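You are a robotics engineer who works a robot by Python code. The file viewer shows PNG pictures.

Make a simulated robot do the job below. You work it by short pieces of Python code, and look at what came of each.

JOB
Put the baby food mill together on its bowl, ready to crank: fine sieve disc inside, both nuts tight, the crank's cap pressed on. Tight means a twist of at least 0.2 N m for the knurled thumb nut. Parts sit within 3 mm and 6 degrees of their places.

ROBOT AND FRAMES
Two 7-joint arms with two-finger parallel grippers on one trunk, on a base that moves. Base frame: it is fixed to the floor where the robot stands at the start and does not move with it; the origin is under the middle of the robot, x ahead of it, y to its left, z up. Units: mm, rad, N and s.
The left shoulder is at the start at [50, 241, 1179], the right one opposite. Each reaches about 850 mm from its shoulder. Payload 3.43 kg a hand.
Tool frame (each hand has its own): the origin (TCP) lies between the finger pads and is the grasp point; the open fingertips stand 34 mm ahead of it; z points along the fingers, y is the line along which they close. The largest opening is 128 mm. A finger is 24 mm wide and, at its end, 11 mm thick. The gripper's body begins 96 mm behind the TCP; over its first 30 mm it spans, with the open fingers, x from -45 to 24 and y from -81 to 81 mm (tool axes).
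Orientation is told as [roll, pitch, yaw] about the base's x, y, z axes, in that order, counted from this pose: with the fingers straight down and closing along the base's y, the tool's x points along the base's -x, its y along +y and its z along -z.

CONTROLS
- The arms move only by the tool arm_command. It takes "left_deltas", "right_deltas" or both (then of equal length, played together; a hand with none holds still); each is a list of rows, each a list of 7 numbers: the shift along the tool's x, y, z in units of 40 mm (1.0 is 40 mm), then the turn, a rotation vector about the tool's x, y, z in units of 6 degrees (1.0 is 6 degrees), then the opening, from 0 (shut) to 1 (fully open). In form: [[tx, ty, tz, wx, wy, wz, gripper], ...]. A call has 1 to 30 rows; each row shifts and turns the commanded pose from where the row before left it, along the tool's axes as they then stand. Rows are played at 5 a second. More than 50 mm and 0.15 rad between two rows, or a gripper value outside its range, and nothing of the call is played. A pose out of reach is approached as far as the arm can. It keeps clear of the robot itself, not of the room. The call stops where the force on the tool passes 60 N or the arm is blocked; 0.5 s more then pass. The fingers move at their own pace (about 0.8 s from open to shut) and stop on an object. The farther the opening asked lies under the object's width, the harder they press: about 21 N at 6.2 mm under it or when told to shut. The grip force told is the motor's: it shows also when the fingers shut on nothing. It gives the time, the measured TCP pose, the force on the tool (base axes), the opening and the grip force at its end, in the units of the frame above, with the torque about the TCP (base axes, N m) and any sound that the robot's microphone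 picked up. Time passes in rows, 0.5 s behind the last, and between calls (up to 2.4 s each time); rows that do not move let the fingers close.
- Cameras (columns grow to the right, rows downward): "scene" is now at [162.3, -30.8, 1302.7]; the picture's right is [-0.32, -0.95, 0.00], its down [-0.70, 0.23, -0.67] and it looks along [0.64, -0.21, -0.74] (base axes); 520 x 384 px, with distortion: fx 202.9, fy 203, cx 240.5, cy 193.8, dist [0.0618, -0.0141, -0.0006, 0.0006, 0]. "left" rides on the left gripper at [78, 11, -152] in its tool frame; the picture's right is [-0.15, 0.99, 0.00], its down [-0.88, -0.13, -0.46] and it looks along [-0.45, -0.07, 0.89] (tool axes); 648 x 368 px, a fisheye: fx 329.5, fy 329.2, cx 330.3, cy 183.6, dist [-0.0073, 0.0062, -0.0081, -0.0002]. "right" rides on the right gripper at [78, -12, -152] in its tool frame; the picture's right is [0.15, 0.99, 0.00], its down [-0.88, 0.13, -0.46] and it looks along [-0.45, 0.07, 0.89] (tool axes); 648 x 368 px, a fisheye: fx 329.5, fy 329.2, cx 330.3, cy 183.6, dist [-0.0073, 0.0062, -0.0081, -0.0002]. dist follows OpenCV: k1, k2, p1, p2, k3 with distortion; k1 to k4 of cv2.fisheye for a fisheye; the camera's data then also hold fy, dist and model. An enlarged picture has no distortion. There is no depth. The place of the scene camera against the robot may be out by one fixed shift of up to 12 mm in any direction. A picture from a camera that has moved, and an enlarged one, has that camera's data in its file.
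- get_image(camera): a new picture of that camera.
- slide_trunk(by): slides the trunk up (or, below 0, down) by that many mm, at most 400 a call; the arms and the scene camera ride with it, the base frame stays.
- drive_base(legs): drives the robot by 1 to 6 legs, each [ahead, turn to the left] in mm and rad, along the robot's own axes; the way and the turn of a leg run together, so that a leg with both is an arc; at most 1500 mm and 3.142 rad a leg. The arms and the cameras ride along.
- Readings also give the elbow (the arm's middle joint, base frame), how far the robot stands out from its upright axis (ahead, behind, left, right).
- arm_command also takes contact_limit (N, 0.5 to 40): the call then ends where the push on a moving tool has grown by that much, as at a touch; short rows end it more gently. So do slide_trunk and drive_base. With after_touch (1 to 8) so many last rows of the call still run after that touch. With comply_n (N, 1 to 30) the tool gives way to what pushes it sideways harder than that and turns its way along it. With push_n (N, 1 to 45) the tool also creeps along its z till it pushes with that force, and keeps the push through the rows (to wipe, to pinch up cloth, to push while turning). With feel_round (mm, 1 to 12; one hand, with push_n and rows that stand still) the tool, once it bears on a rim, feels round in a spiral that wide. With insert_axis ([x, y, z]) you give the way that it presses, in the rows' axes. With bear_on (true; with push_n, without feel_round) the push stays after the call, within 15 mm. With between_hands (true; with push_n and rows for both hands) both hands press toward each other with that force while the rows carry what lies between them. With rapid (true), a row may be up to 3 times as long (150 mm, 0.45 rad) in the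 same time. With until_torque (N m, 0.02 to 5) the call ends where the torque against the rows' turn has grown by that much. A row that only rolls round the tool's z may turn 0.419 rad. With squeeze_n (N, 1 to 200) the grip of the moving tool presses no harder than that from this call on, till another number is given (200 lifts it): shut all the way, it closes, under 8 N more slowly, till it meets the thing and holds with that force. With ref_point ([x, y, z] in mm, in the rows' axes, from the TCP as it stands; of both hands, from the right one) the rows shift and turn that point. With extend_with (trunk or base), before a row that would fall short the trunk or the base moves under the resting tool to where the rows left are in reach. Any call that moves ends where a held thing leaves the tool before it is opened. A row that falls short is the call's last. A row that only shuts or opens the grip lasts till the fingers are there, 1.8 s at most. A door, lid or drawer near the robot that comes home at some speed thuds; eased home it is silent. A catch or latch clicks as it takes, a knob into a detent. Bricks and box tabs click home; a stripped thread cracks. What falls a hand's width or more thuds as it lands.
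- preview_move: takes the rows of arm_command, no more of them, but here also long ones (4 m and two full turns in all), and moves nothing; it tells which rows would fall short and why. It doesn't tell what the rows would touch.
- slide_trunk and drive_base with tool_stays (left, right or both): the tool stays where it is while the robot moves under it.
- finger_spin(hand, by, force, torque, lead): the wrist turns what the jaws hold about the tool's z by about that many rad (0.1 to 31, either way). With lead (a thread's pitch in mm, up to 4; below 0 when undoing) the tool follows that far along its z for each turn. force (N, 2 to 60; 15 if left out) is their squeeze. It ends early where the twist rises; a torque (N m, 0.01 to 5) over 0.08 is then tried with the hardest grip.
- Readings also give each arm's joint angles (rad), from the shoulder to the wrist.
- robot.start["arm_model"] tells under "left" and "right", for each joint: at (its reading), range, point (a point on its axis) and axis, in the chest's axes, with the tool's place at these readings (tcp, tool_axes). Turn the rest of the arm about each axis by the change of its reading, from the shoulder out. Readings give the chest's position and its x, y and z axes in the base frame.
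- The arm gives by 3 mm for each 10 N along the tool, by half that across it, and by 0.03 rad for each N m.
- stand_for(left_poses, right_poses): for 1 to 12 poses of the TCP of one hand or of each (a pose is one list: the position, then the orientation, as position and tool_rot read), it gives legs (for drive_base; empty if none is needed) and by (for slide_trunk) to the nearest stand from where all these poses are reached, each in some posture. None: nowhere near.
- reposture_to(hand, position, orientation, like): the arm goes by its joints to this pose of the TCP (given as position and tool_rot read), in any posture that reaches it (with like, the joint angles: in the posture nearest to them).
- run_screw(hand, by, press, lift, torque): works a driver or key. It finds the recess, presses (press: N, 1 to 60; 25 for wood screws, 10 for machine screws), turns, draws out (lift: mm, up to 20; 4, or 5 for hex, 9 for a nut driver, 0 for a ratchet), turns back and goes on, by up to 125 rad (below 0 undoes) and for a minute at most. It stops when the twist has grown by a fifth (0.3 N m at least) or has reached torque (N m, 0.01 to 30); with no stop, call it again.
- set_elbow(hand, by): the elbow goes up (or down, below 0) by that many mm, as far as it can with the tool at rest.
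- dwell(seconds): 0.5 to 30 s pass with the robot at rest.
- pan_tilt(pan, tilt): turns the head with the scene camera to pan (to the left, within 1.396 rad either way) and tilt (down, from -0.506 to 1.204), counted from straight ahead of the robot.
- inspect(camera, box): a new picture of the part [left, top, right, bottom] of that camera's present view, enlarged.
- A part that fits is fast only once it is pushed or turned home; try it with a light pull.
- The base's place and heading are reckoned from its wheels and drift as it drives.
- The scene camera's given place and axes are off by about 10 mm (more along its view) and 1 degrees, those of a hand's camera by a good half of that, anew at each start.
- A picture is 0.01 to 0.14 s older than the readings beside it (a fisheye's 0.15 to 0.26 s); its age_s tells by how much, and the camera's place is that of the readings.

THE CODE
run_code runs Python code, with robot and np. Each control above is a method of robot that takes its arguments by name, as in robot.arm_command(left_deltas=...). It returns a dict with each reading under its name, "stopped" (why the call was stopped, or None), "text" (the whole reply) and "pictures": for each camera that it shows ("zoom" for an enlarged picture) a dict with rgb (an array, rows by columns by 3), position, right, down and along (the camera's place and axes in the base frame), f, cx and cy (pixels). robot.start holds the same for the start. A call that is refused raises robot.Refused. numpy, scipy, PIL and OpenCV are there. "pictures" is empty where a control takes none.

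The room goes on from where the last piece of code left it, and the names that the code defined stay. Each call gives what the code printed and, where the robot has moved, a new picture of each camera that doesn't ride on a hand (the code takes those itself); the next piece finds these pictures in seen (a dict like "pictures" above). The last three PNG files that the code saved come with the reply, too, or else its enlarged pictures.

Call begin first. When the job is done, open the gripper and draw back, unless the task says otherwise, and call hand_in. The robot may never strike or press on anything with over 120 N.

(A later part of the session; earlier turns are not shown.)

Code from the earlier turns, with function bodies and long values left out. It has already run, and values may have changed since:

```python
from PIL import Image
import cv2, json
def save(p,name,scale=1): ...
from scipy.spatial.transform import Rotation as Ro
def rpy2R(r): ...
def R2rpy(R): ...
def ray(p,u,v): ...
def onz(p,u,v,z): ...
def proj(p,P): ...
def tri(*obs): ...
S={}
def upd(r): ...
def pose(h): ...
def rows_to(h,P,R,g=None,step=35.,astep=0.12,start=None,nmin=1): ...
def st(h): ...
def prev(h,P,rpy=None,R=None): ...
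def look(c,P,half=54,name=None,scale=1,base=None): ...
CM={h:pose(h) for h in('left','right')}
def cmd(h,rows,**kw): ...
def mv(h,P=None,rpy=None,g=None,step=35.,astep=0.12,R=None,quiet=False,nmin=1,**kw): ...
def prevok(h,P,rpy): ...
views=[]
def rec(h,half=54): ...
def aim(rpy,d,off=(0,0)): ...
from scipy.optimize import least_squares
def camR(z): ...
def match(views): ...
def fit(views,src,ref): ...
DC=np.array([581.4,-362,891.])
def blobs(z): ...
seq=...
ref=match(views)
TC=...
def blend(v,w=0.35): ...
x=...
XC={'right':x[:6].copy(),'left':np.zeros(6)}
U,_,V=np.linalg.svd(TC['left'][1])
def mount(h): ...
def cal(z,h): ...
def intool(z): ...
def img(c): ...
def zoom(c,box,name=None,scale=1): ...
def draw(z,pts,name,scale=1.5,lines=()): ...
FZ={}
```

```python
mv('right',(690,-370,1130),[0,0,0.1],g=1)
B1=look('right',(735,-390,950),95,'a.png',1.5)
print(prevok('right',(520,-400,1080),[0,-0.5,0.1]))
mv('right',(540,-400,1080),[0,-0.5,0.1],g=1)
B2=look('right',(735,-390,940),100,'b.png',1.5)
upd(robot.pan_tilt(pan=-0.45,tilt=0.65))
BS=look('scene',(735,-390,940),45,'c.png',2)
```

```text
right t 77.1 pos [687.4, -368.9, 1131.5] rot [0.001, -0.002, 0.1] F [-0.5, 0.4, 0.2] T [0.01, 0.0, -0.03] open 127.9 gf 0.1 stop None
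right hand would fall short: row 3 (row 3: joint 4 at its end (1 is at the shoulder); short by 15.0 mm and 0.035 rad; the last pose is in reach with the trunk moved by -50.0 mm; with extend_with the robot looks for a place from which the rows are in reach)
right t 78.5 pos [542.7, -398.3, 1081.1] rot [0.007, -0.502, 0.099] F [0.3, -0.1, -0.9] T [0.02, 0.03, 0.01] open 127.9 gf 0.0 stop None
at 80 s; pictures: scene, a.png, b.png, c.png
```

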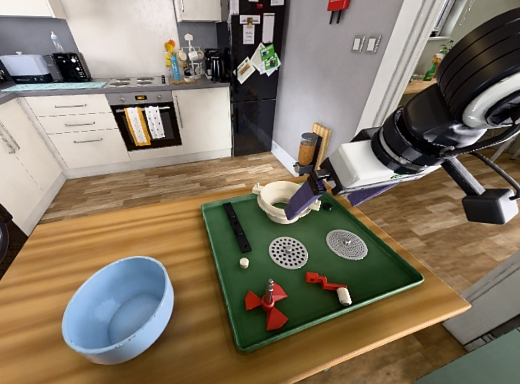

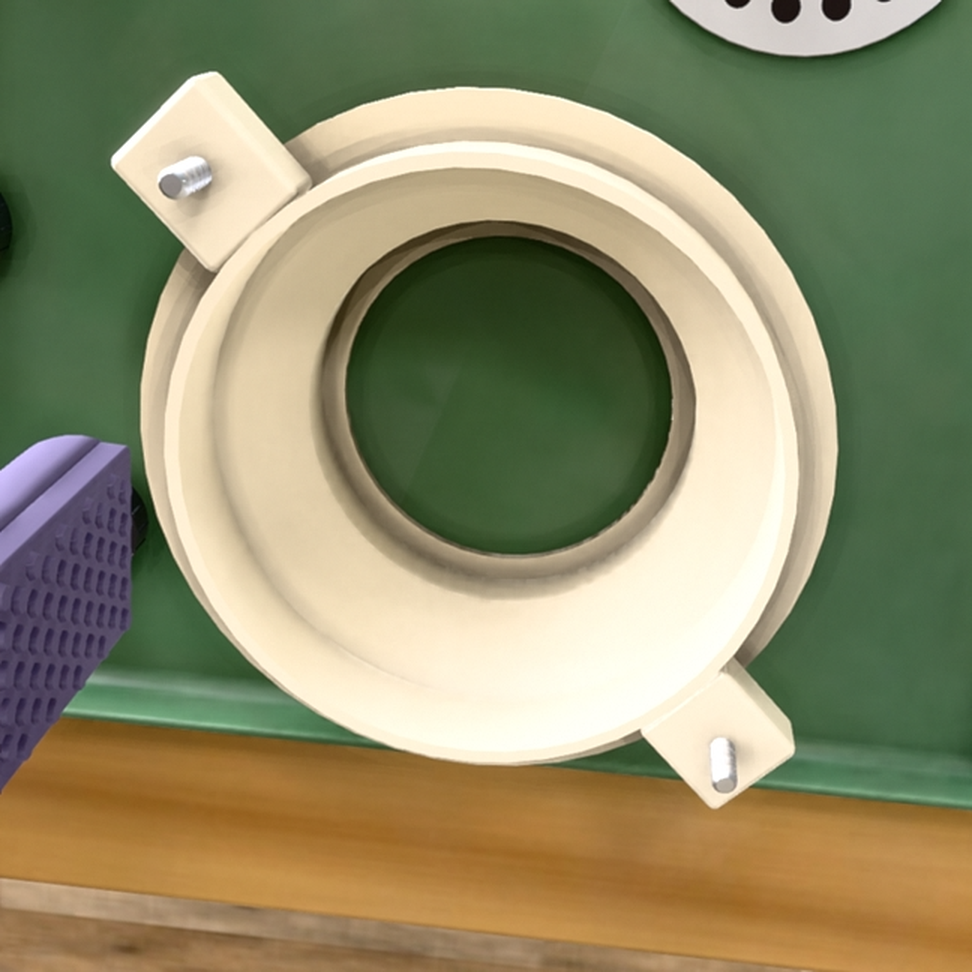

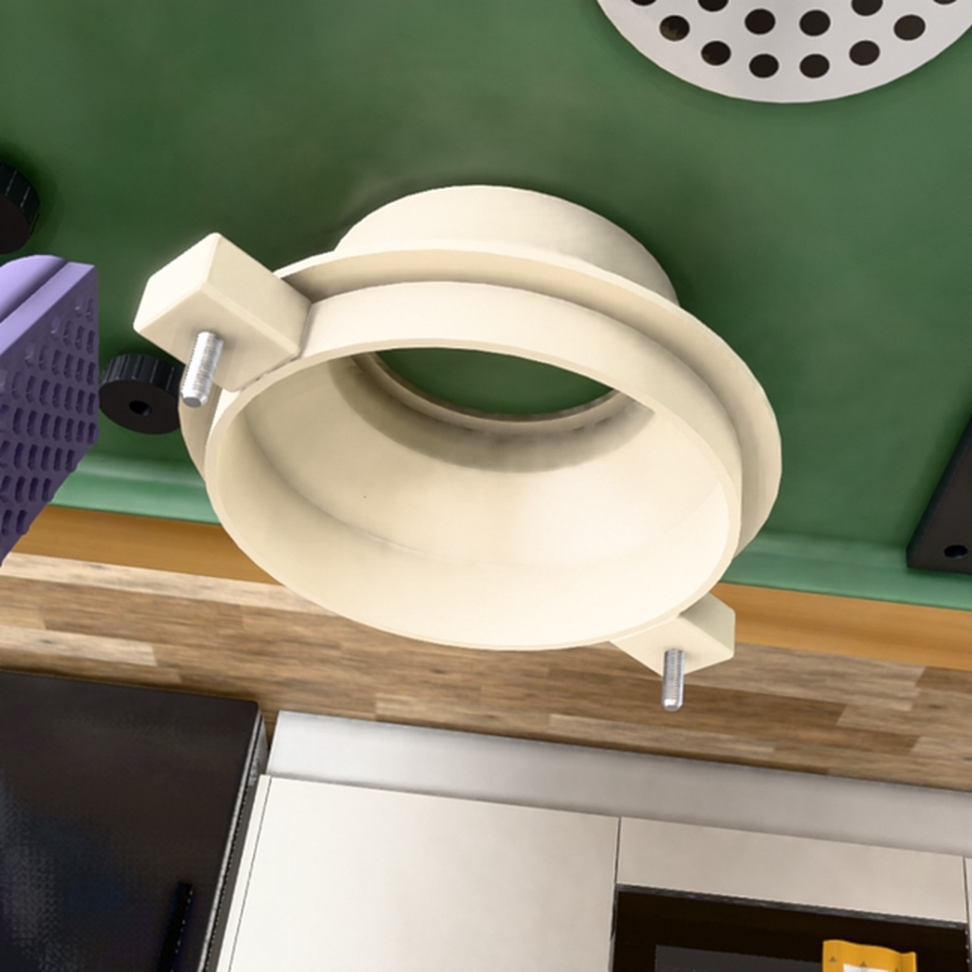

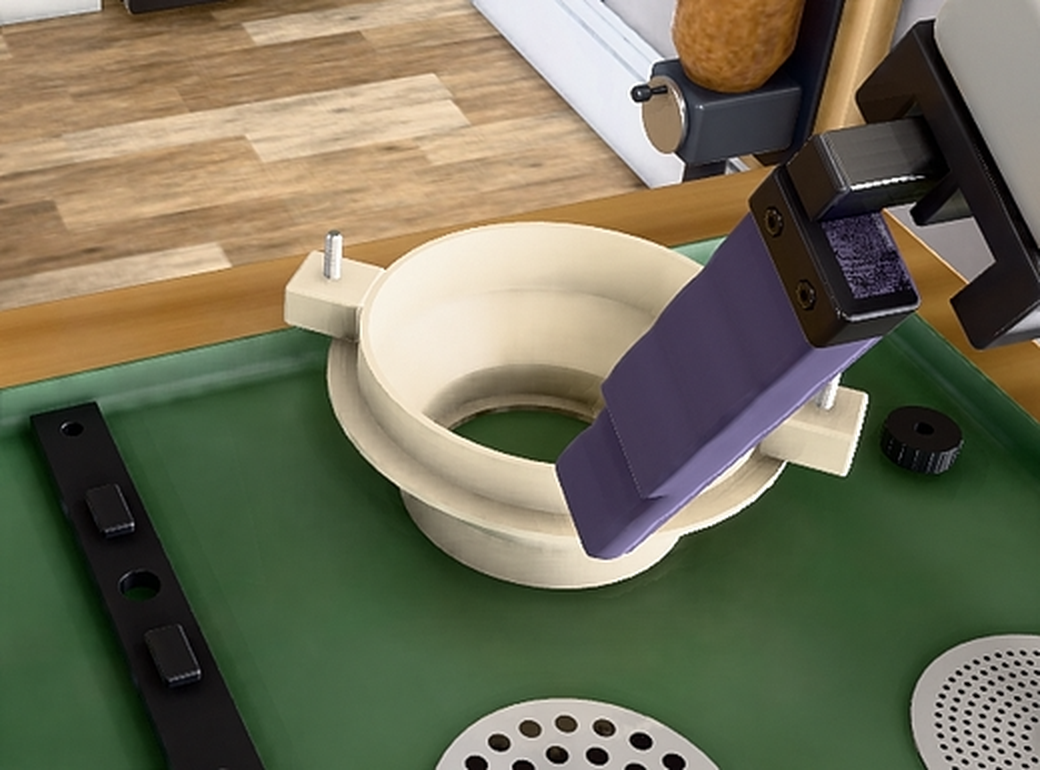

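```python
def U(z,u,v,s=1.5): return (z,(u+0.5)/s-0.5,(v+0.5)/s-0.5)
def OZ(z,u,v,h,s=1.5): return onz(*U(z,u,v,s),h)
s1=tri(U(B1,171,186),U(B2,192,401)); s2=tri(U(B1,725,787),U(B2,672,706))
b1=tri(U(B1,198,170),U(B2,209,341)); b2=tri(U(B1,721,748),U(B2,674,655))
print(s1,s2,b1,b2,np.linalg.norm(s1[0]-s2[0]),(s1[0]+s2[0])/2)
print('lug',tri(U(B1,111,160),U(B2,135,328)),tri(U(B1,196,76),U(B2,210,281)),tri(U(B1,217,72),U(B2,217,233)))
def fitc(obs,c0,r0,z0,fixz=False,fixr=False):
    def res(x):
        zz=z0 if fixz else x[3]; rr=r0 if fixr else x[2]
        return [np.linalg.norm(OZ(z,u,v,zz)[:2]-x[:2])-rr for z,pts in obs for u,v in pts]
    s=least_squares(res,[c0[0],c0[1],r0,z0]); return s.x,np.abs(s.fun).max().round(2)
C=(s1[0]+s2[0])/2
print('inner rim',fitc([(B1,[(470,168),(183,430),(784,480),(520,752),(300,222)]),(B2,[(440,347),(217,465),(730,520),(520,642)])],C,60,965))
print('flange',fitc([(B1,[(470,87),(141,410),(837,430),(700,163)]),(B2,[(450,240),(781,465),(179,410),(650,290)])],C,70,945))
print('hole',fitc([(B1,[(500,236),(346,390),(672,400),(520,553)]),(B2,[(520,415),(380,360),(610,395)])],C,40,895))
print('base',fitc([(B2,[(485,185),(380,207),(620,229),(670,283)])],C,40,890,fixz=True))
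```

```text
(array([ 677.956, -465.739,  972.214]), [0.1, 0.1]) (array([ 777.974, -328.613,  972.451]), [0.0, 0.0]) (array([ 677.128, -465.48 ,  955.348]), [0.3, 0.3]) (array([ 776.622, -329.172,  956.402]), [0.1, 0.1]) 169.7259842634505 [ 727.965 -397.176  972.332]
lug (array([ 679.833, -482.574,  953.813]), [0.0, 0.0]) (array([ 660.069, -467.24 ,  953.063]), [0.9, 0.9]) (array([ 660.434, -467.903,  938.249]), [0.1, 0.1])
inner rim (array([ 728.177, -396.762,   66.167,  953.683]), np.float64(0.52))
flange (array([ 727.665, -397.251,   79.899,  934.999]), np.float64(0.33))
hole (array([ 727.547, -396.786,   41.941,  887.259]), np.float64(0.74))
base (array([ 723.69 , -397.801,   50.945,  890.   ]), np.float64(0.17))
at 80 s; pictures: none, as the robot has not moved
```

```python
def plan(h,wps):
    st0=CM[h]; rows=[]
    for P,rpy in wps:
        R=rpy2R(rpy); rows+=rows_to(h,P,R,step=70,astep=0.25,start=st0); st0=(np.array(P,float),R)
    return robot.preview_move(**{h+'_deltas':rows})['text']
print(S['right_joint angles'],S['right_elbow'])
print(plan('right',[((540,-330,1150),[0,0,-0.6]),((490,-70,1150),[0,0,-0.63]),((490,-70,1020),[0,0,-0.63])]))
print(plan('right',[((540,-330,1150),[0,0,-0.6]),((598,-66,1150),[0,0,-0.63]),((598,-66,1020),[0,0,-0.63]),((462,36,1020),[0,0,-0.63])]))
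print(plan('right',[((600,-360,1150),[0,0,-1.0]),((673,-357,1050),[0,0,-2.2]),((673,-357,972),[0,0,-2.2])]))
print(robot.stand_for(right_poses=[[598,-66,1020,0,0,-0.6],[462,36,1020,0,0,-0.6],[530,-15,1130,0,0,-0.6]])['text'])
```

```text
[-0.321, 1.726, 0.812, 2.508, -1.55, 1.55, -1.934] [346.3, -693.4, 1234.2]
right hand would fall short: row 6, 7, 8, 9, 10 (row 6: joint 2 at its end (1 is at the shoulder); short by 6.0 mm and 0.0 rad; another posture of the arm reaches the last pose; with extend_with the robot looks for a place from which the rows are in reach)
right hand would fall short: row 6, 7, 8, 9, 10, 11, 12, 13 (row 6: joint 2 at its end (1 is at the shoulder); short by 16.0 mm and 0.0 rad; another posture of the arm reaches the last pose; with extend_with the robot looks for a place from which the rows are in reach)
every row is in reach
legs: [[0.0, -1.571], [-75.0, 0.0], [0.0, 1.571]]
by: 0.0
at 80 s; pictures: scene
```

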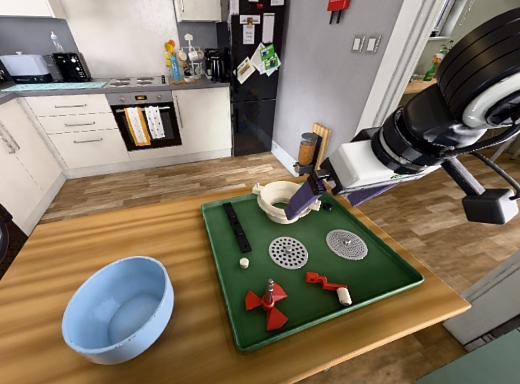

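```python
AM=robot.start['arm_model']
def chest(): return np.array(S['chest position']),np.array(S['chest axes']).T
def fk(h,q,ch=None,full=False):
    m=AM[h]; R=np.eye(3); t=np.zeros(3); pts=[]; axs=[]
    for i in range(7):
        a=np.array(m['axis'][i]); a=a/np.linalg.norm(a); p=np.array(m['point'][i])
        pts.append(R@p+t); axs.append(R@a)
        Ri=Ro.from_rotvec(a*(q[i]-m['at'][i])).as_matrix()
        t=t+R@(p-Ri@p); R=R@Ri
    cp,cR=chest() if ch is None else ch
    P=cp+cR@(R@np.array(m['tcp'])+t); Rt=cR@R@np.array(m['tool_axes']).T
    if full: return P,Rt,[cp+cR@p for p in pts],[cR@a for a in axs]
    return P,Rt
print(fk('right',S['right_joint angles'])[0],R2rpy(fk('right',S['right_joint angles'])[1]),S['right_position'],S['right_tool_rot'])
def margin(h,q):
    rg=np.array(AM[h]['range']); return np.minimum(q-rg[:,0],rg[:,1]-q)
def ik(h,P,R,q0,ch=None,it=80,center=0.0):
    rg=np.array(AM[h]['range']); q=np.array(q0,float)
    for k in range(it):
        p,Rt,pts,axs=fk(h,q,ch,True)
        e=np.r_[(np.array(P)-p)/300,Ro.from_matrix(R@Rt.T).as_rotvec()]
        J=np.array([np.r_[np.cross(a,p-o)/300,a] for a,o in zip(axs,pts)]).T
        Ji=J.T@np.linalg.inv(J@J.T+1e-4*np.eye(6))
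        gq=np.exp(-(q-rg[:,0])/0.15)-np.exp(-(rg[:,1]-q)/0.15)
        dq=Ji@e+center*(np.eye(7)-Ji@J)@gq
        dq*=min(1,0.3/max(1e-9,np.abs(dq).max()))
        q=np.clip(q+dq,rg[:,0],rg[:,1])
        if np.linalg.norm(e)<1e-4 and np.abs(dq).max()<2e-3: break
    return q,np.linalg.norm(e)*300,pts[3]
for P,rpy in [((490,-70,1150),[0,0,-0.63]),((598,-66,1020),[0,0,-0.63]),((462,36,1020),[0,0,-0.63]),((530,-15,1100),[0,0,-0.63]),((673,-357,972),[0,0,-2.2]),((780,-480,920),[0,0,-1]),((560,-520,930),[0,0,-1]),((480,-250,1000),[0,0,-1])]:
    for q0 in ([2.0,0.8,1.5,1.5,0.9,1.5,0],[2.0,0.8,-1.5,1.5,-0.9,1.5,-1],[2,0.8,-1.4,1.5,-0.9,1.7,-2],S['right_joint angles']):
        q,e,el=ik('right',P,rpy2R(rpy),q0,center=0.2)
        if e<1: print(P,q,'m',margin('right',q).min().round(2),'elbow',el.round())
```

```text
[ 542.806 -400.219 1081.736] [ 0.007 -0.495  0.097] [541.7, -399.5, 1081.3] [0.006, -0.494, 0.099]
(490, -70, 1150) [ 2.232  0.147 -1.718  1.487 -0.917  1.595 -0.936] m 0.41 elbow [ 476. -370. 1366.]
(490, -70, 1150) [ 2.231  0.147 -1.716  1.487 -0.918  1.596 -0.935] m 0.41 elbow [ 476. -370. 1366.]
(598, -66, 1020) [ 1.872  0.151 -1.766  1.3   -1.244  1.513 -1.124] m 0.49 elbow [ 525. -358. 1267.]
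(598, -66, 1020) [ 1.892  0.147 -1.796  1.3   -1.216  1.493 -1.131] m 0.51 elbow [ 523. -357. 1272.]
(462, 36, 1020) [ 1.937 -0.181 -1.739  1.301 -1.158  1.453 -0.809] m 0.22 elbow [ 483. -263. 1284.]
(462, 36, 1020) [ 1.964 -0.186 -1.77   1.301 -1.121  1.427 -0.82 ] m 0.22 elbow [ 480. -262. 1291.]
(530, -15, 1100) [ 2.048 -0.017 -1.713  1.232 -1.073  1.598 -1.013] m 0.38 elbow [ 491. -313. 1318.]
(530, -15, 1100) [ 2.059 -0.019 -1.729  1.232 -1.057  1.587 -1.019] m 0.38 elbow [ 489. -313. 1321.]
(673, -357, 972) [ 2.252 -0.379  2.485  1.639  0.874  1.034 -1.423] m 0.02 elbow [ 432. -248. 1351.]
(673, -357, 972) [ 1.913  0.923 -1.954  1.639 -1.373  1.453  0.   ] m 0.55 elbow [ 482. -587. 1239.]
(673, -357, 972) [ 1.887  0.929 -1.917  1.639 -1.389  1.47   0.004] m 0.54 elbow [ 482. -588. 1235.]
(673, -357, 972) [-0.93   2.357  0.728  1.64  -1.13   1.218 -0.079] m 0.21 elbow [ 474. -561. 1303.]
(780, -480, 920) [ 1.644  0.889 -1.8    1.014 -1.44   1.45  -1.753] m 0.56 elbow [ 496. -575. 1190.]
(780, -480, 920) [ 1.643  0.889 -1.797  1.014 -1.441  1.451 -1.753] m 0.56 elbow [ 496. -575. 1189.]
(780, -480, 920) [-1.131  2.462  0.455  1.014 -0.778  1.143 -1.911] m 0.02 elbow [ 505. -530. 1267.]
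(560, -520, 930) [ 2.093 -0.261  2.123  2.071  1.262  1.008  2.842] m 0.14 elbow [ 473. -277. 1321.]
(560, -520, 930) [ 1.784  1.606 -1.822  2.071 -1.596  1.54  -1.398] m 0.44 elbow [ 326. -708. 1176.]
(560, -520, 930) [ 1.762  1.605 -1.802  2.071 -1.595  1.54  -1.398] m 0.44 elbow [ 326. -708. 1176.]
(560, -520, 930) [-0.515  1.499  0.512  2.071 -1.628  1.597 -1.4  ] m 0.41 elbow [ 325. -708. 1159.]
(480, -250, 1000) [ 1.98   0.777 -1.797  2.24  -1.302  1.446 -0.452] m 0.27 elbow [ 496. -549. 1268.]
(480, -250, 1000) [ 1.993  0.775 -1.811  2.24  -1.297  1.437 -0.454] m 0.27 elbow [ 495. -548. 1270.]
(480, -250, 1000) [-0.887  2.446  1.045  2.24  -1.183  1.234 -0.526] m 0.12 elbow [ 474. -536. 1328.]
at 80 s; pictures: none, as the robot has not moved
```

```python
def repost(h,P,rpy,like):
    r=upd(robot.reposture_to(hand=h,position=list(map(float,P)),orientation=list(map(float,rpy)),like=list(map(float,like))))
    CM[h]=pose(h); st(h); print(S[h+'_joint angles'],S[h+'_elbow']); return r
mv('right',(580,-400,1170),[0,0,-0.3])
q,e,el=ik('right',(560,-330,1170),rpy2R([0,0,-0.6]),[2.0,0.8,-1.8,1.7,-1.2,1.5,-1],center=0.2); print(q,e,el)
r=repost('right',(560,-330,1170),[0,0,-0.6],q)
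upd(robot.pan_tilt(pan=-0.2,tilt=0.7))
print(plan('right',[((490,-70,1150),[0,0,-0.63]),((490,-70,1020),[0,0,-0.63]),((598,-66,1020),[0,0,-0.63]),((462,36,1020),[0,0,-0.63])]))
```

```text
right t 81.1 pos [583.9, -397.8, 1171.4] rot [0.002, 0.007, -0.298] F [0.5, 0.7, -1.0] T [-0.02, -0.01, 0.01] open 127.9 gf 0.1 stop None
[ 2.493  0.871 -2.001  1.821 -0.951  1.737 -1.39 ] 0.0011177213506420368 [ 425.525 -591.958 1344.559]
right t 86.9 pos [560.9, -330.4, 1169.9] rot [0.001, 0.004, -0.6] F [-0.1, -0.4, -0.2] T [0.02, 0.01, 0.0] open 127.9 gf 0.1 stop None
[2.416, 0.89, -1.901, 1.813, -0.984, 1.782, -1.367] [433.0, -594.0, 1332.4]
every row is in reach
at 88 s; pictures: scene
```

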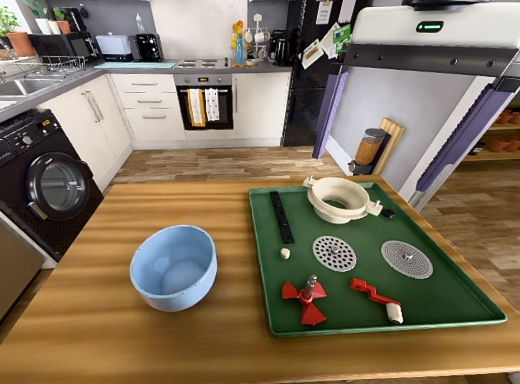

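```python
mv('left',(330,300,1180),[0,0,0.27])
mv('right',(480,-150,1130),[0,0,-0.3])
W1=look('right',(530,-10,950),110,'a.png',1.5)
mv('right',(540,-30,1130),[0,0,-0.3])
W2=look('right',(530,-10,950),110,'b.png',1.5)
WS=look('scene',(530,-10,940),55,'c.png',2)
```

```text
left t 89.5 pos [330.5, 300.8, 1182.5] rot [-0.006, 0.001, 0.268] F [-0.2, 0.2, 0.2] T [-0.02, -0.03, -0.03] open 128.1 gf 0.0 stop None
right t 91.1 pos [481.7, -147.8, 1128.4] rot [-0.009, -0.005, -0.302] F [0.1, 0.7, -0.7] T [0.06, 0.03, 0.0] open 127.9 gf 0.0 stop None
right t 92.4 pos [541.4, -27.4, 1129.3] rot [-0.008, -0.001, -0.3] F [0.8, 0.2, 0.4] T [-0.01, -0.03, 0.02] open 127.9 gf 0.1 stop None
at 92 s; pictures: scene, a.png, b.png, c.png
```

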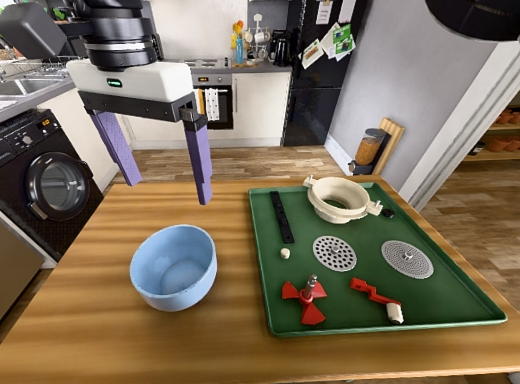

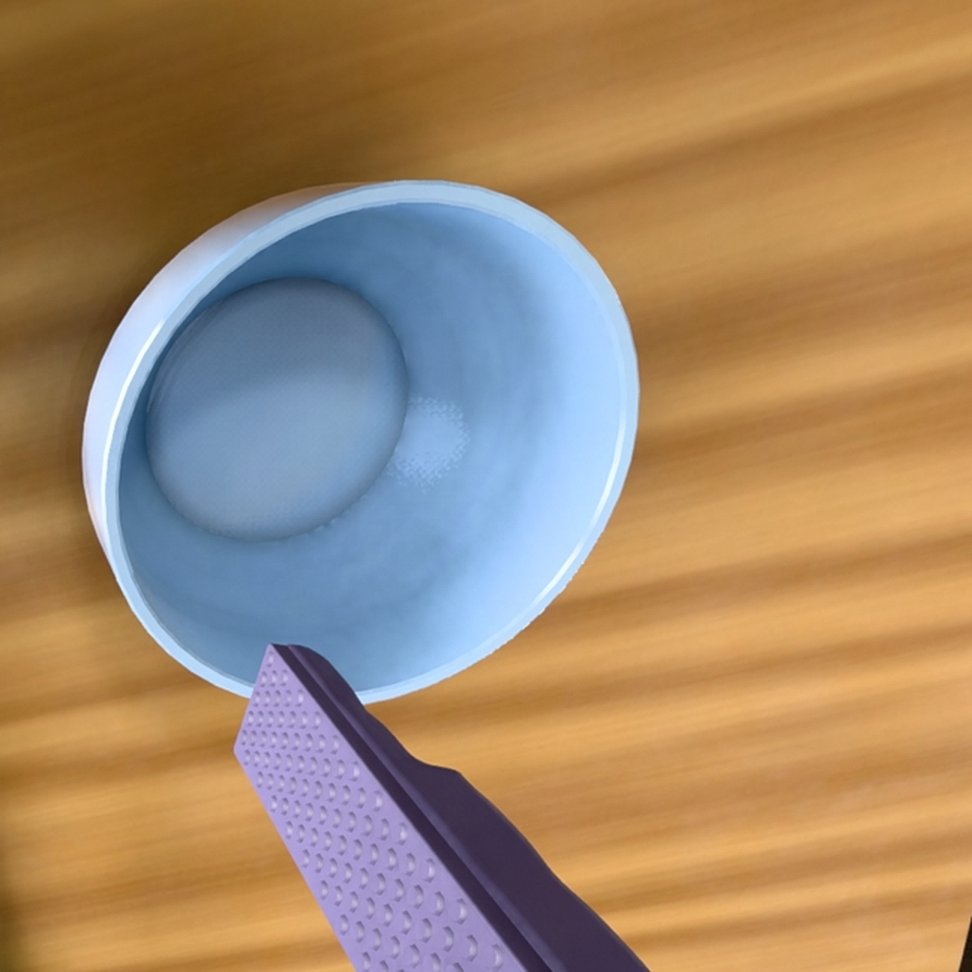

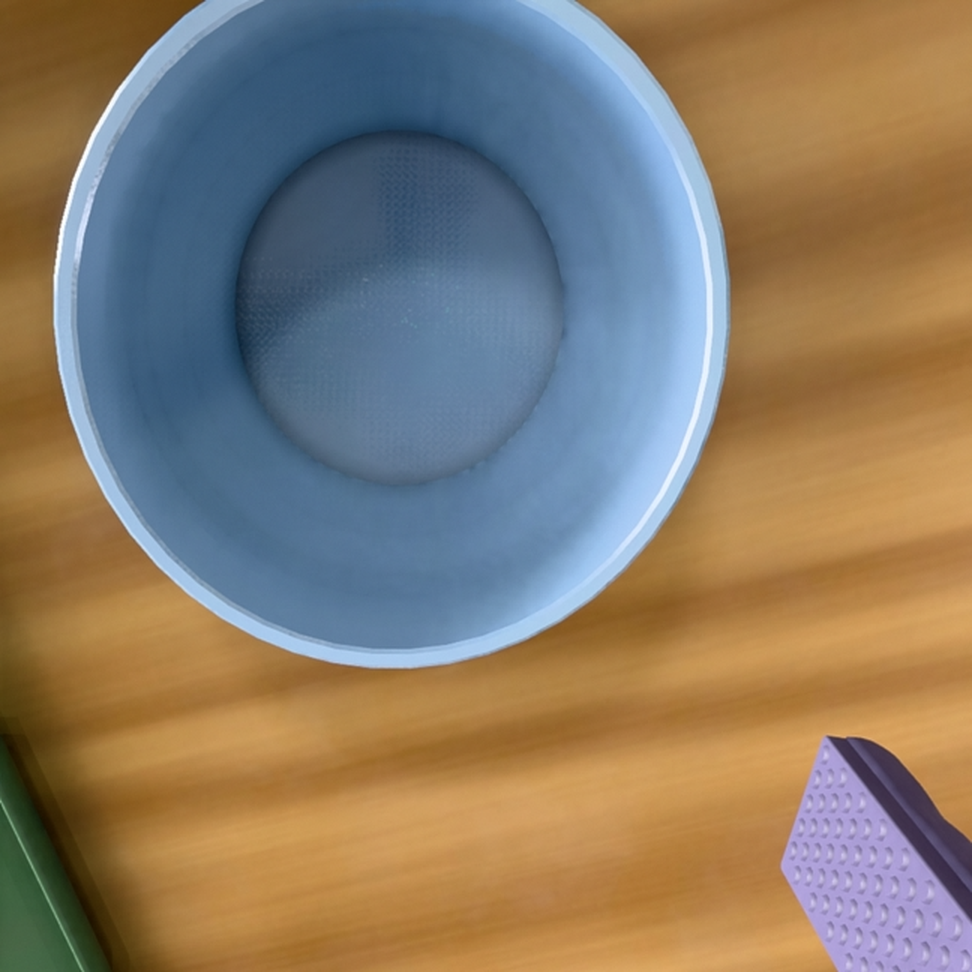

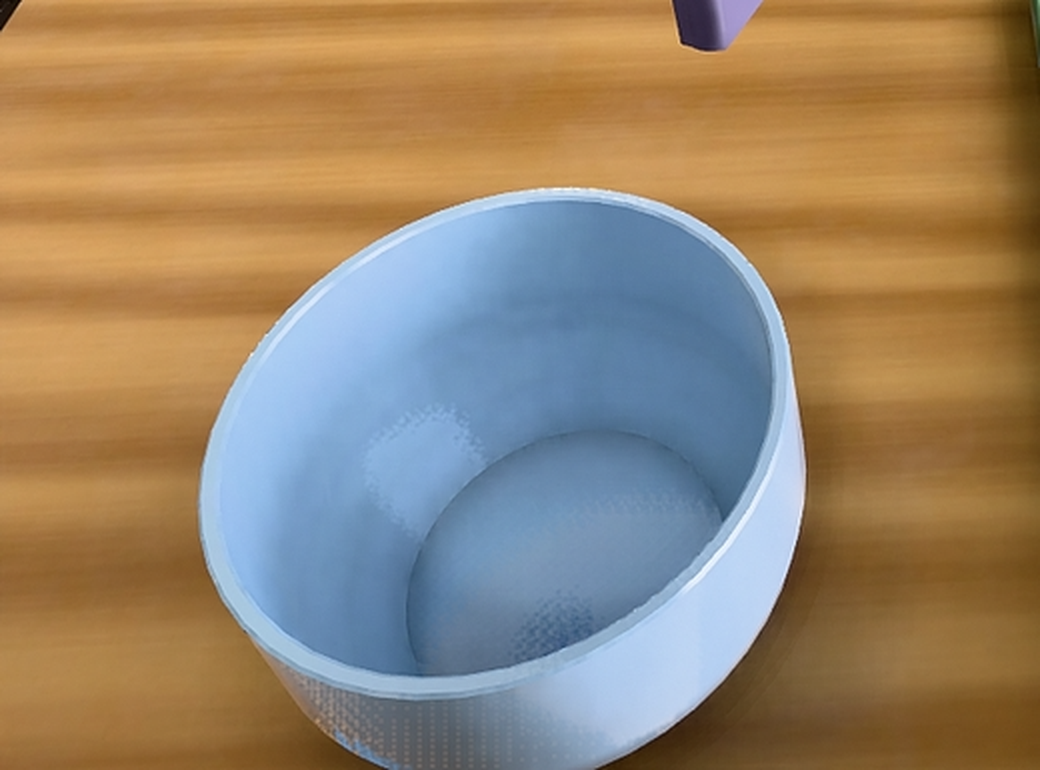

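```python
bw=fitc([(W1,[(420,180),(638,390),(560,590),(430,686),(180,662),(540,217)]),(W2,[(54,300),(730,310),(400,668),(170,580),(640,555),(130,72),(660,100)])],(500,-15),75,975); print('outer',bw)
print('inner',fitc([(W1,[(420,203),(119,480),(619,390),(200,295)]),(W2,[(77,300),(706,310),(400,648)])],(500,-15),75,975))
print('floor',fitc([(W1,[(300,278),(147,430),(408,380),(260,541)]),(W2,[(400,130),(237,310),(565,310),(400,486)])],(500,-15),45,890))
BC=np.array([727.8,-397.0]); ang=np.arctan2(137.1,100.0); print(ang)
phi=ang+np.pi/2; psi=phi-np.pi/2-np.pi; GP=BC+67.6*np.array([np.cos(phi),np.sin(phi)]); print(GP,psi)
print(plan('right',[((*GP,1100),[0,0,psi]),((*GP,972),[0,0,psi])]))
```

```text
outer (array([495.851, -24.204,  74.35 , 980.667]), np.float64(1.52))
inner (array([495.347, -23.97 ,  69.939, 979.338]), np.float64(0.87))
floor (array([496.251, -22.731,  46.776, 892.485]), np.float64(0.89))
0.9406136195356125
[ 673.185 -357.164] -2.2009790340541806
every row is in reach
at 92 s; pictures: scene
```

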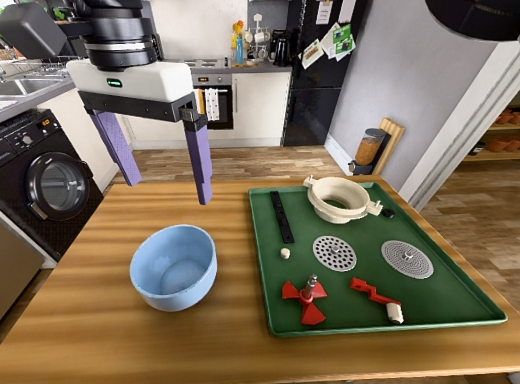

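```python
def fine(h,P,rpy=None,R=None,n=2,tol=0.7,rot=True):
    R=rpy2R(rpy) if R is None else R
    for i in range(n):
        pm,Rm=pose(h); e=np.array(P)-pm; dR=R@Rm.T
        a=np.linalg.norm(Ro.from_matrix(dR).as_rotvec())
        if np.linalg.norm(e)<tol and (a<0.006 or not rot): break
        mv(h,CM[h][0]+e,R=(dR@CM[h][1] if (rot and a>0.004) else CM[h][1]),quiet=True,nmin=2)
    st(h)
GP=BC+67.2*np.array([np.cos(phi),np.sin(phi)])
mv('right',(600,-250,1130),[0,0,-1.2],g=0.2)
mv('right',(*GP,1080),[0,0,psi])
mv('right',(*GP,1005),[0,0,psi],step=20)
fine('right',(*GP,1005),[0,0,psi])
def circ(c,r,z,n=72): t=np.linspace(0,2*np.pi,n+1); return np.c_[c[0]+r*np.cos(t),c[1]+r*np.sin(t),np.full(n+1,z)]
z=look('right',(*GP,955),100); draw(z,[(*GP,954)],'a.png',lines=[circ(BC,66.1,954)])
save(img('right'),'b.png',1.5)
```

```text
right t 94.4 pos [600.6, -250.8, 1129.9] rot [-0.003, -0.005, -1.202] F [-0.3, -0.7, 0.0] T [-0.02, -0.03, 0.01] open 25.7 gf 0.0 stop None
right t 96.9 pos [672.8, -358.0, 1081.8] rot [0.007, 0.0, -2.201] F [-0.7, -0.4, 0.1] T [0.01, -0.03, 0.0] open 25.7 gf 0.1 stop None
right t 98.1 pos [673.0, -357.9, 1002.4] rot [0.008, 0.0, -2.201] F [0.1, -0.2, -0.6] T [0.0, 0.0, -0.03] open 25.7 gf 0.1 stop None
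right t 99.6 pos [672.5, -355.8, 1004.1] rot [0.0, -0.005, -2.2] F [-0.7, 0.9, -0.5] T [0.0, -0.01, -0.03] open 25.7 gf 0.0 stop None
at 100 s; pictures: scene, a.png, b.png
```

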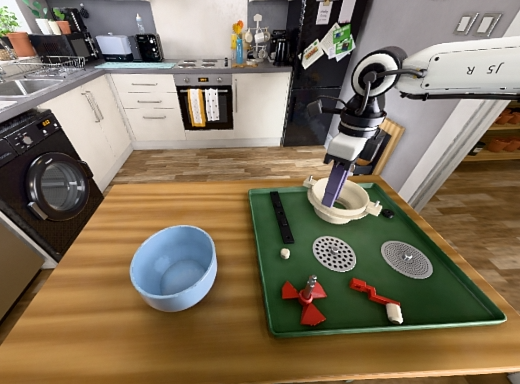

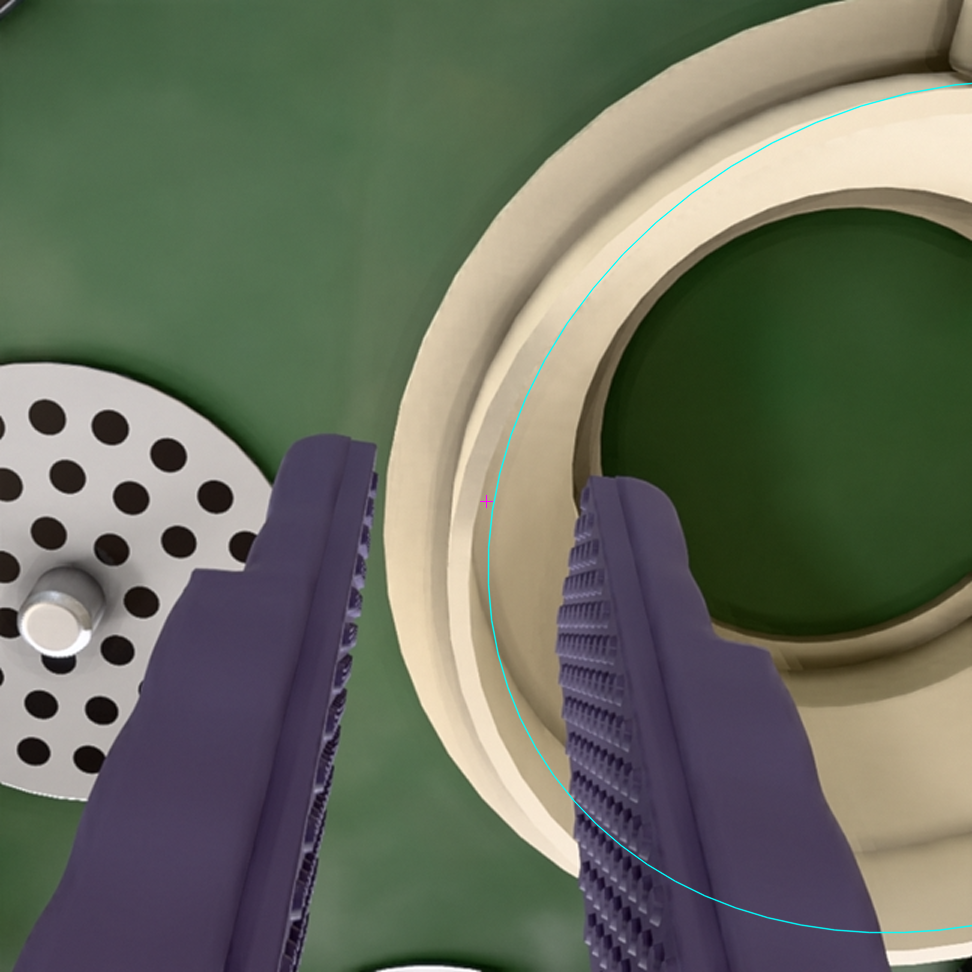

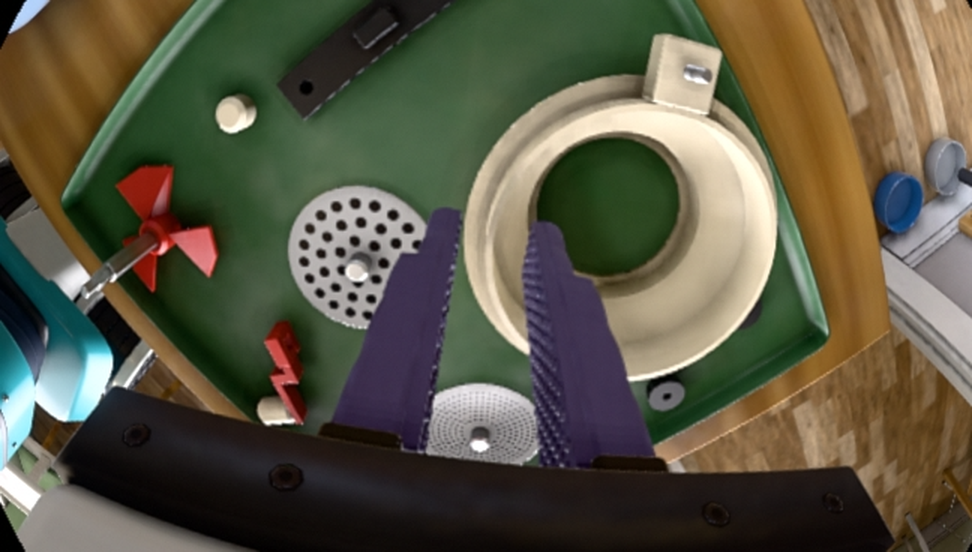

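```python
Z=z; F=img('right')
print(fitc([(Z,[(471,570),(500,415),(600,270),(750,165),(900,118),(520,790)]),(F,[(765,215),(680,107),(660,373),(740,310)])],BC,66.1,954,fixr=True))
print(fitc([(Z,[(384,520),(455,280),(650,78),(430,735),(560,860)])],BC,79.9,935,fixr=True))
print(fitc([(Z,[(601,440),(850,207),(680,280),(800,635),(950,595)])],BC,41.9,887,fixr=True))
print(OZ(F,706,75,972.3), s2)
print(onz(F,358/1.5,256/1.5,892))
```

```text
(array([ 722.639, -397.954,   75.977,  954.18 ]), np.float64(3.11))
(array([ 723.064, -399.928,   84.731,  933.561]), np.float64(1.12))
(array([ 724.213, -399.32 ,   37.181,  887.531]), np.float64(0.63))
[ 772.855 -329.926  972.3  ] (array([ 777.974, -328.613,  972.451]), [0.0, 0.0])
[ 582.627 -356.043  892.   ]
at 100 s; pictures: none, as the robot has not moved
```

```python
def disccheck(half=60):
    z=look('right',DC,half); b=blobs(z)
    pts=np.array([onz(z,*u,892)[:2] for u in b]); 
    X=x[7:].reshape(-1,2)
    best=None
    for dx in np.arange(-10,10.1,1):
        for dy in np.arange(-10,10.1,1):
            D=np.linalg.norm(pts[:,None]-[dx,dy]-X[None],axis=2); e=np.minimum(D.min(1),3).mean()
            if best is None or e<best[0]: best=(e,D.argmin(1),D.min(1)<2.5)
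    a=pts[best[2]]; b=X[best[1][best[2]]]
    print(len(a),'shift',(a-b).mean(0),'scale',np.sqrt(a.var(0).sum()/b.var(0).sum()))
disccheck()
print(S['chest position'],S['robot x, y, heading'],S['chest axes'],S['right_joint angles'])
print(fk('right',S['right_joint angles'])[0],R2rpy(fk('right',S['right_joint angles'])[1]), S['right_position'],S['right_tool_rot'])
print(Z['raw'][0],Z['tool'][0],R2rpy(Z['tool'][1]))
```

```text
28 shift [0.807 1.048] scale 0.9920793275674724
[117.1, -192.1, 1180.6] [118.0, -186.9, 0.283] [[0.9619, 0.2733, 0.0], [-0.2733, 0.9619, 0.0], [0.0, 0.0, 1.0]] [2.108, 0.867, -2.142, 1.62, -1.237, 1.424, -0.035]
[ 672.12  -354.581 1005.37 ] [ 0.    -0.006 -2.201] [672.5, -355.8, 1004.1] [0.0, -0.005, -2.2]
[ 709.2 -284.7 1157.1] [ 672.43  -355.395 1004.266] [ 0.001 -0.005 -2.201]
at 100 s; pictures: 217_zoom.png
```

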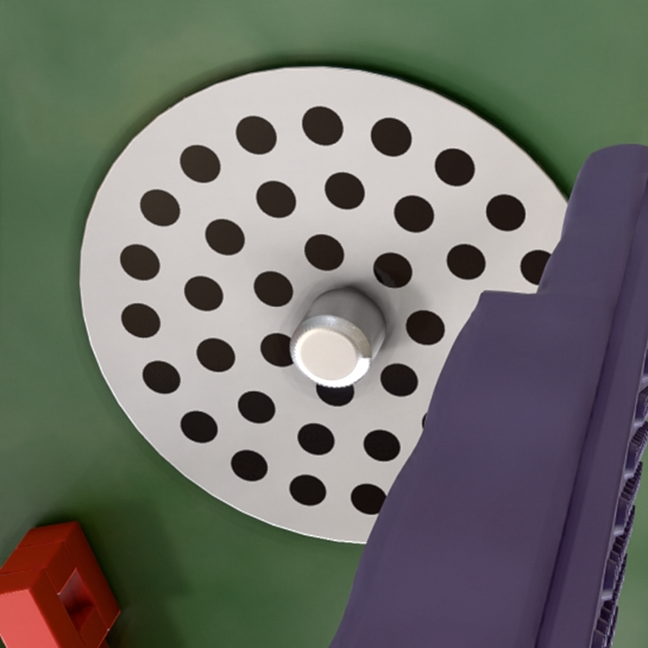

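```python
X=x[7:].reshape(-1,2)
for z_,pts in [(B1,[(786,8),(836,5)]),(B2,[(764,66),(815,65),(716,53),(864,52),(762,21),(815,22)])]:
    for u,v in pts:
        p=OZ(z_,u,v,892)[:2]; i=np.linalg.norm(X-p,axis=1).argmin(); print(p-X[i],end=' ')
    print()
print('nut B2',OZ(B2,141,406,899),' z2',)
zz=look('right',(700,-540,899),54,'a.png')
zz2=look('right',(775,-329,965),54,'b.png')
zz3=look('right',(650,-225,895),70,'c.png')
```

```text
[3.109 2.114] [2.937 1.964] 
[0.086 1.773] [-0.188  1.753] [-0.014  1.707] [-0.064  1.577] [-0.23   2.106] [-0.173  1.7  ] 
nut B2 [ 784.215 -496.753  899.   ]  z2
at 100 s; pictures: a.png, b.png, c.png
```

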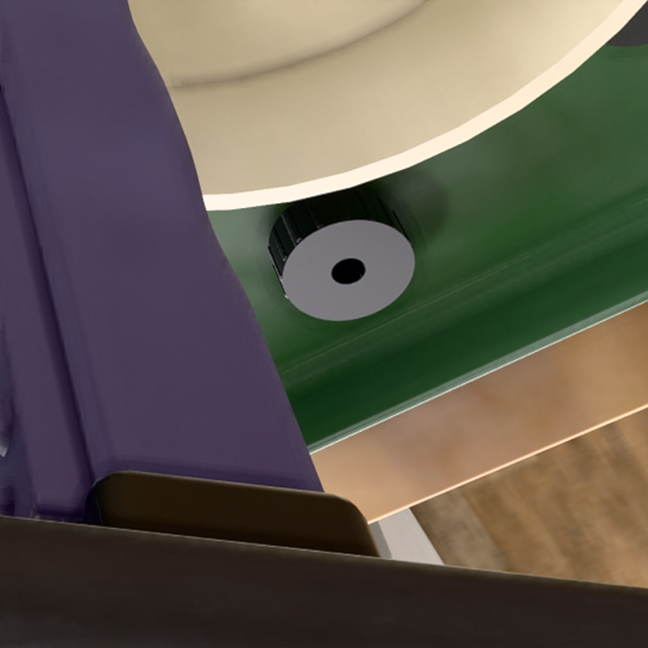

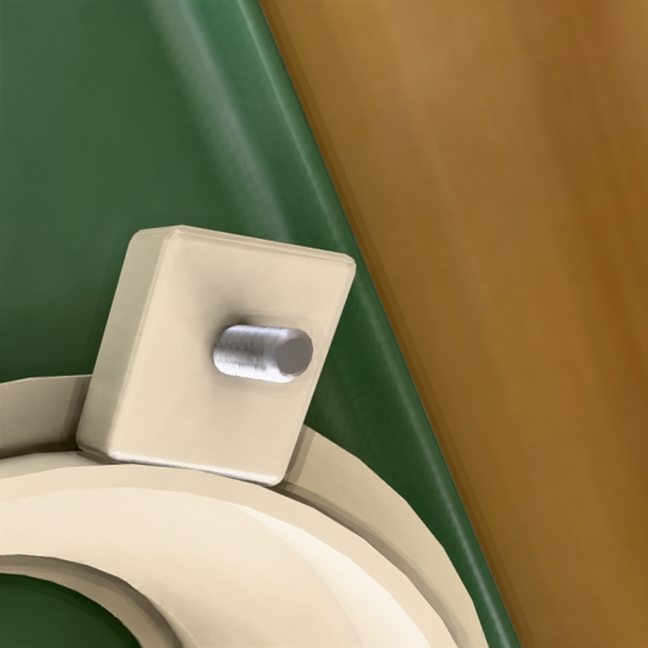

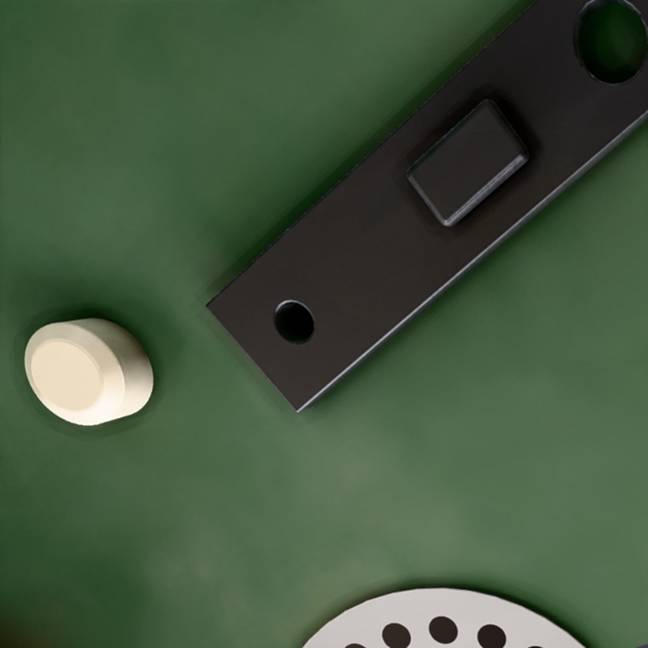

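```python
def settle(t=0.7): return upd(robot.dwell(seconds=t))
BC=np.array([723.3,-399.2]); GP=BC+67.2*np.array([np.cos(phi),np.sin(phi)])
d=np.array([*GP,1004])-pose('right')[0]; mv('right',CM['right'][0]+d,g=0.17,nmin=2)
mv('right',CM['right'][0]+[0,0,-30.5],step=8,contact_limit=6)
settle(); st('right')
mv('right',g=0,nmin=6,squeeze_n=200)
settle(); st('right')
mv('right',CM['right'][0]+[0,0,25],step=6)
settle(); st('right')
save(img('right'),'b.png',1.5)
look('scene',(723,-399,950),45,'c.png',2)
```

```text
right t 100.5 pos [670.0, -359.9, 1005.9] rot [0.003, -0.006, -2.202] F [0.7, 0.4, 0.7] T [-0.01, -0.01, -0.02] open 21.9 gf 0.0 stop None
right t 102.1 pos [668.4, -359.4, 975.2] rot [0.0, -0.007, -2.203] F [0.0, -0.2, 1.0] T [0.04, -0.04, -0.02] open 21.9 gf 0.0 stop None
right t 102.8 pos [668.5, -359.1, 975.6] rot [0.0, -0.005, -2.201] F [0.3, -0.3, -0.2] T [0.01, -0.02, 0.03] open 21.9 gf 0.1 stop None
right t 104.6 pos [668.4, -360.1, 976.0] rot [0.0, -0.005, -2.201] F [1.0, 1.4, 1.0] T [0.0, 0.03, 0.06] open 3.5 gf 20.8 stop None
right t 105.3 pos [668.4, -360.2, 976.0] rot [0.0, -0.005, -2.201] F [-0.5, -0.5, 1.2] T [0.02, 0.05, 0.02] open 3.5 gf 20.7 stop None
right t 106.6 pos [668.4, -360.8, 1000.1] rot [-0.001, -0.005, -2.204] F [0.6, 0.3, -1.1] T [0.06, 0.04, -0.01] open 3.5 gf 20.8 stop None
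right t 107.3 pos [668.4, -360.6, 999.8] rot [-0.003, -0.005, -2.2] F [0.4, 0.5, -1.9] T [0.08, 0.07, -0.05] open 3.5 gf 21.3 stop None
at 107 s; pictures: scene, b.png, c.png
```

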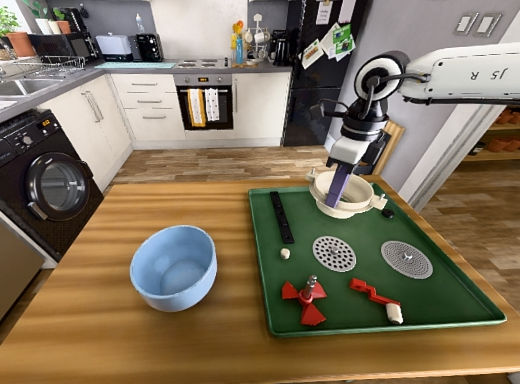

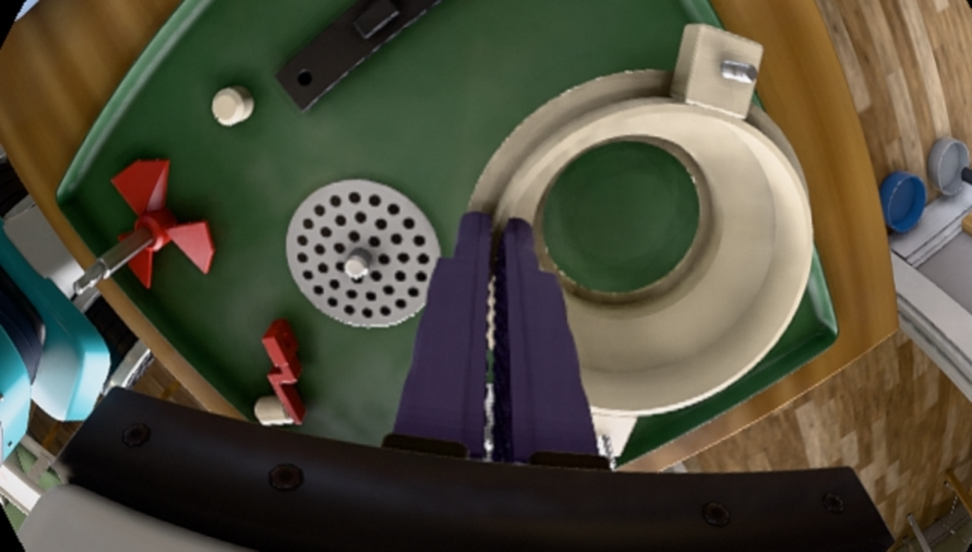

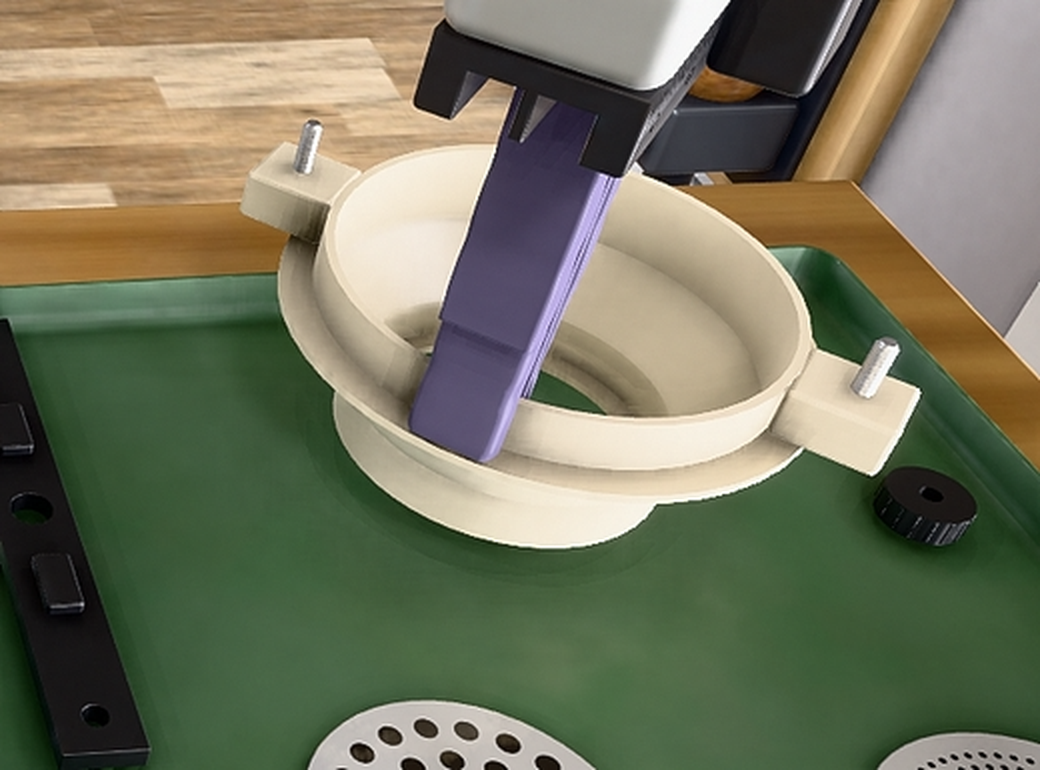

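```python
BW=np.array([495.6,-24.0])
psi2=psi+np.pi/2; phi2=phi+np.pi/2
GP2=BW+67.2*np.array([np.cos(phi2),np.sin(phi2)]); print(GP2,psi2)
print(plan('right',[((668,-360,1135),[0,0,psi]),((*GP2,1135),[0,0,psi2]),((*GP2,1020),[0,0,psi2])]))
mv('right',(668,-360,1135),step=18)
mv('right',(*GP2,1135),[0,0,psi2],step=20,astep=0.07)
mv('right',(*GP2,1090),[0,0,psi2],step=15)
settle(); st('right')
F=img('right'); save(F,'a.png',1.5)
Z=zoom('right',[300,20,570,290],'b.png',1.5)
look('scene',(*BW,1000),65,'c.png',2)
```

```text
[456.    -78.292] -0.630182707259284
every row is in reach
right t 109.3 pos [665.7, -360.6, 1133.9] rot [-0.003, -0.005, -2.2] F [0.8, 0.9, -2.3] T [0.05, 0.04, -0.01] open 3.5 gf 20.8 stop None
right t 114.3 pos [455.3, -77.1, 1131.9] rot [-0.004, 0.001, -0.626] F [-0.6, -0.1, -1.0] T [-0.06, 0.06, 0.01] open 3.5 gf 21.2 stop None
right t 115.5 pos [454.1, -79.0, 1087.0] rot [-0.004, 0.001, -0.632] F [0.6, -0.8, -0.7] T [-0.04, 0.06, 0.0] open 3.5 gf 20.7 stop None
right t 116.2 pos [453.9, -79.0, 1087.4] rot [-0.003, 0.001, -0.632] F [-0.1, -0.8, -1.9] T [-0.04, 0.09, 0.02] open 3.5 gf 21.2 stop None
at 116 s; pictures: scene, a.png, b.png, c.png
```

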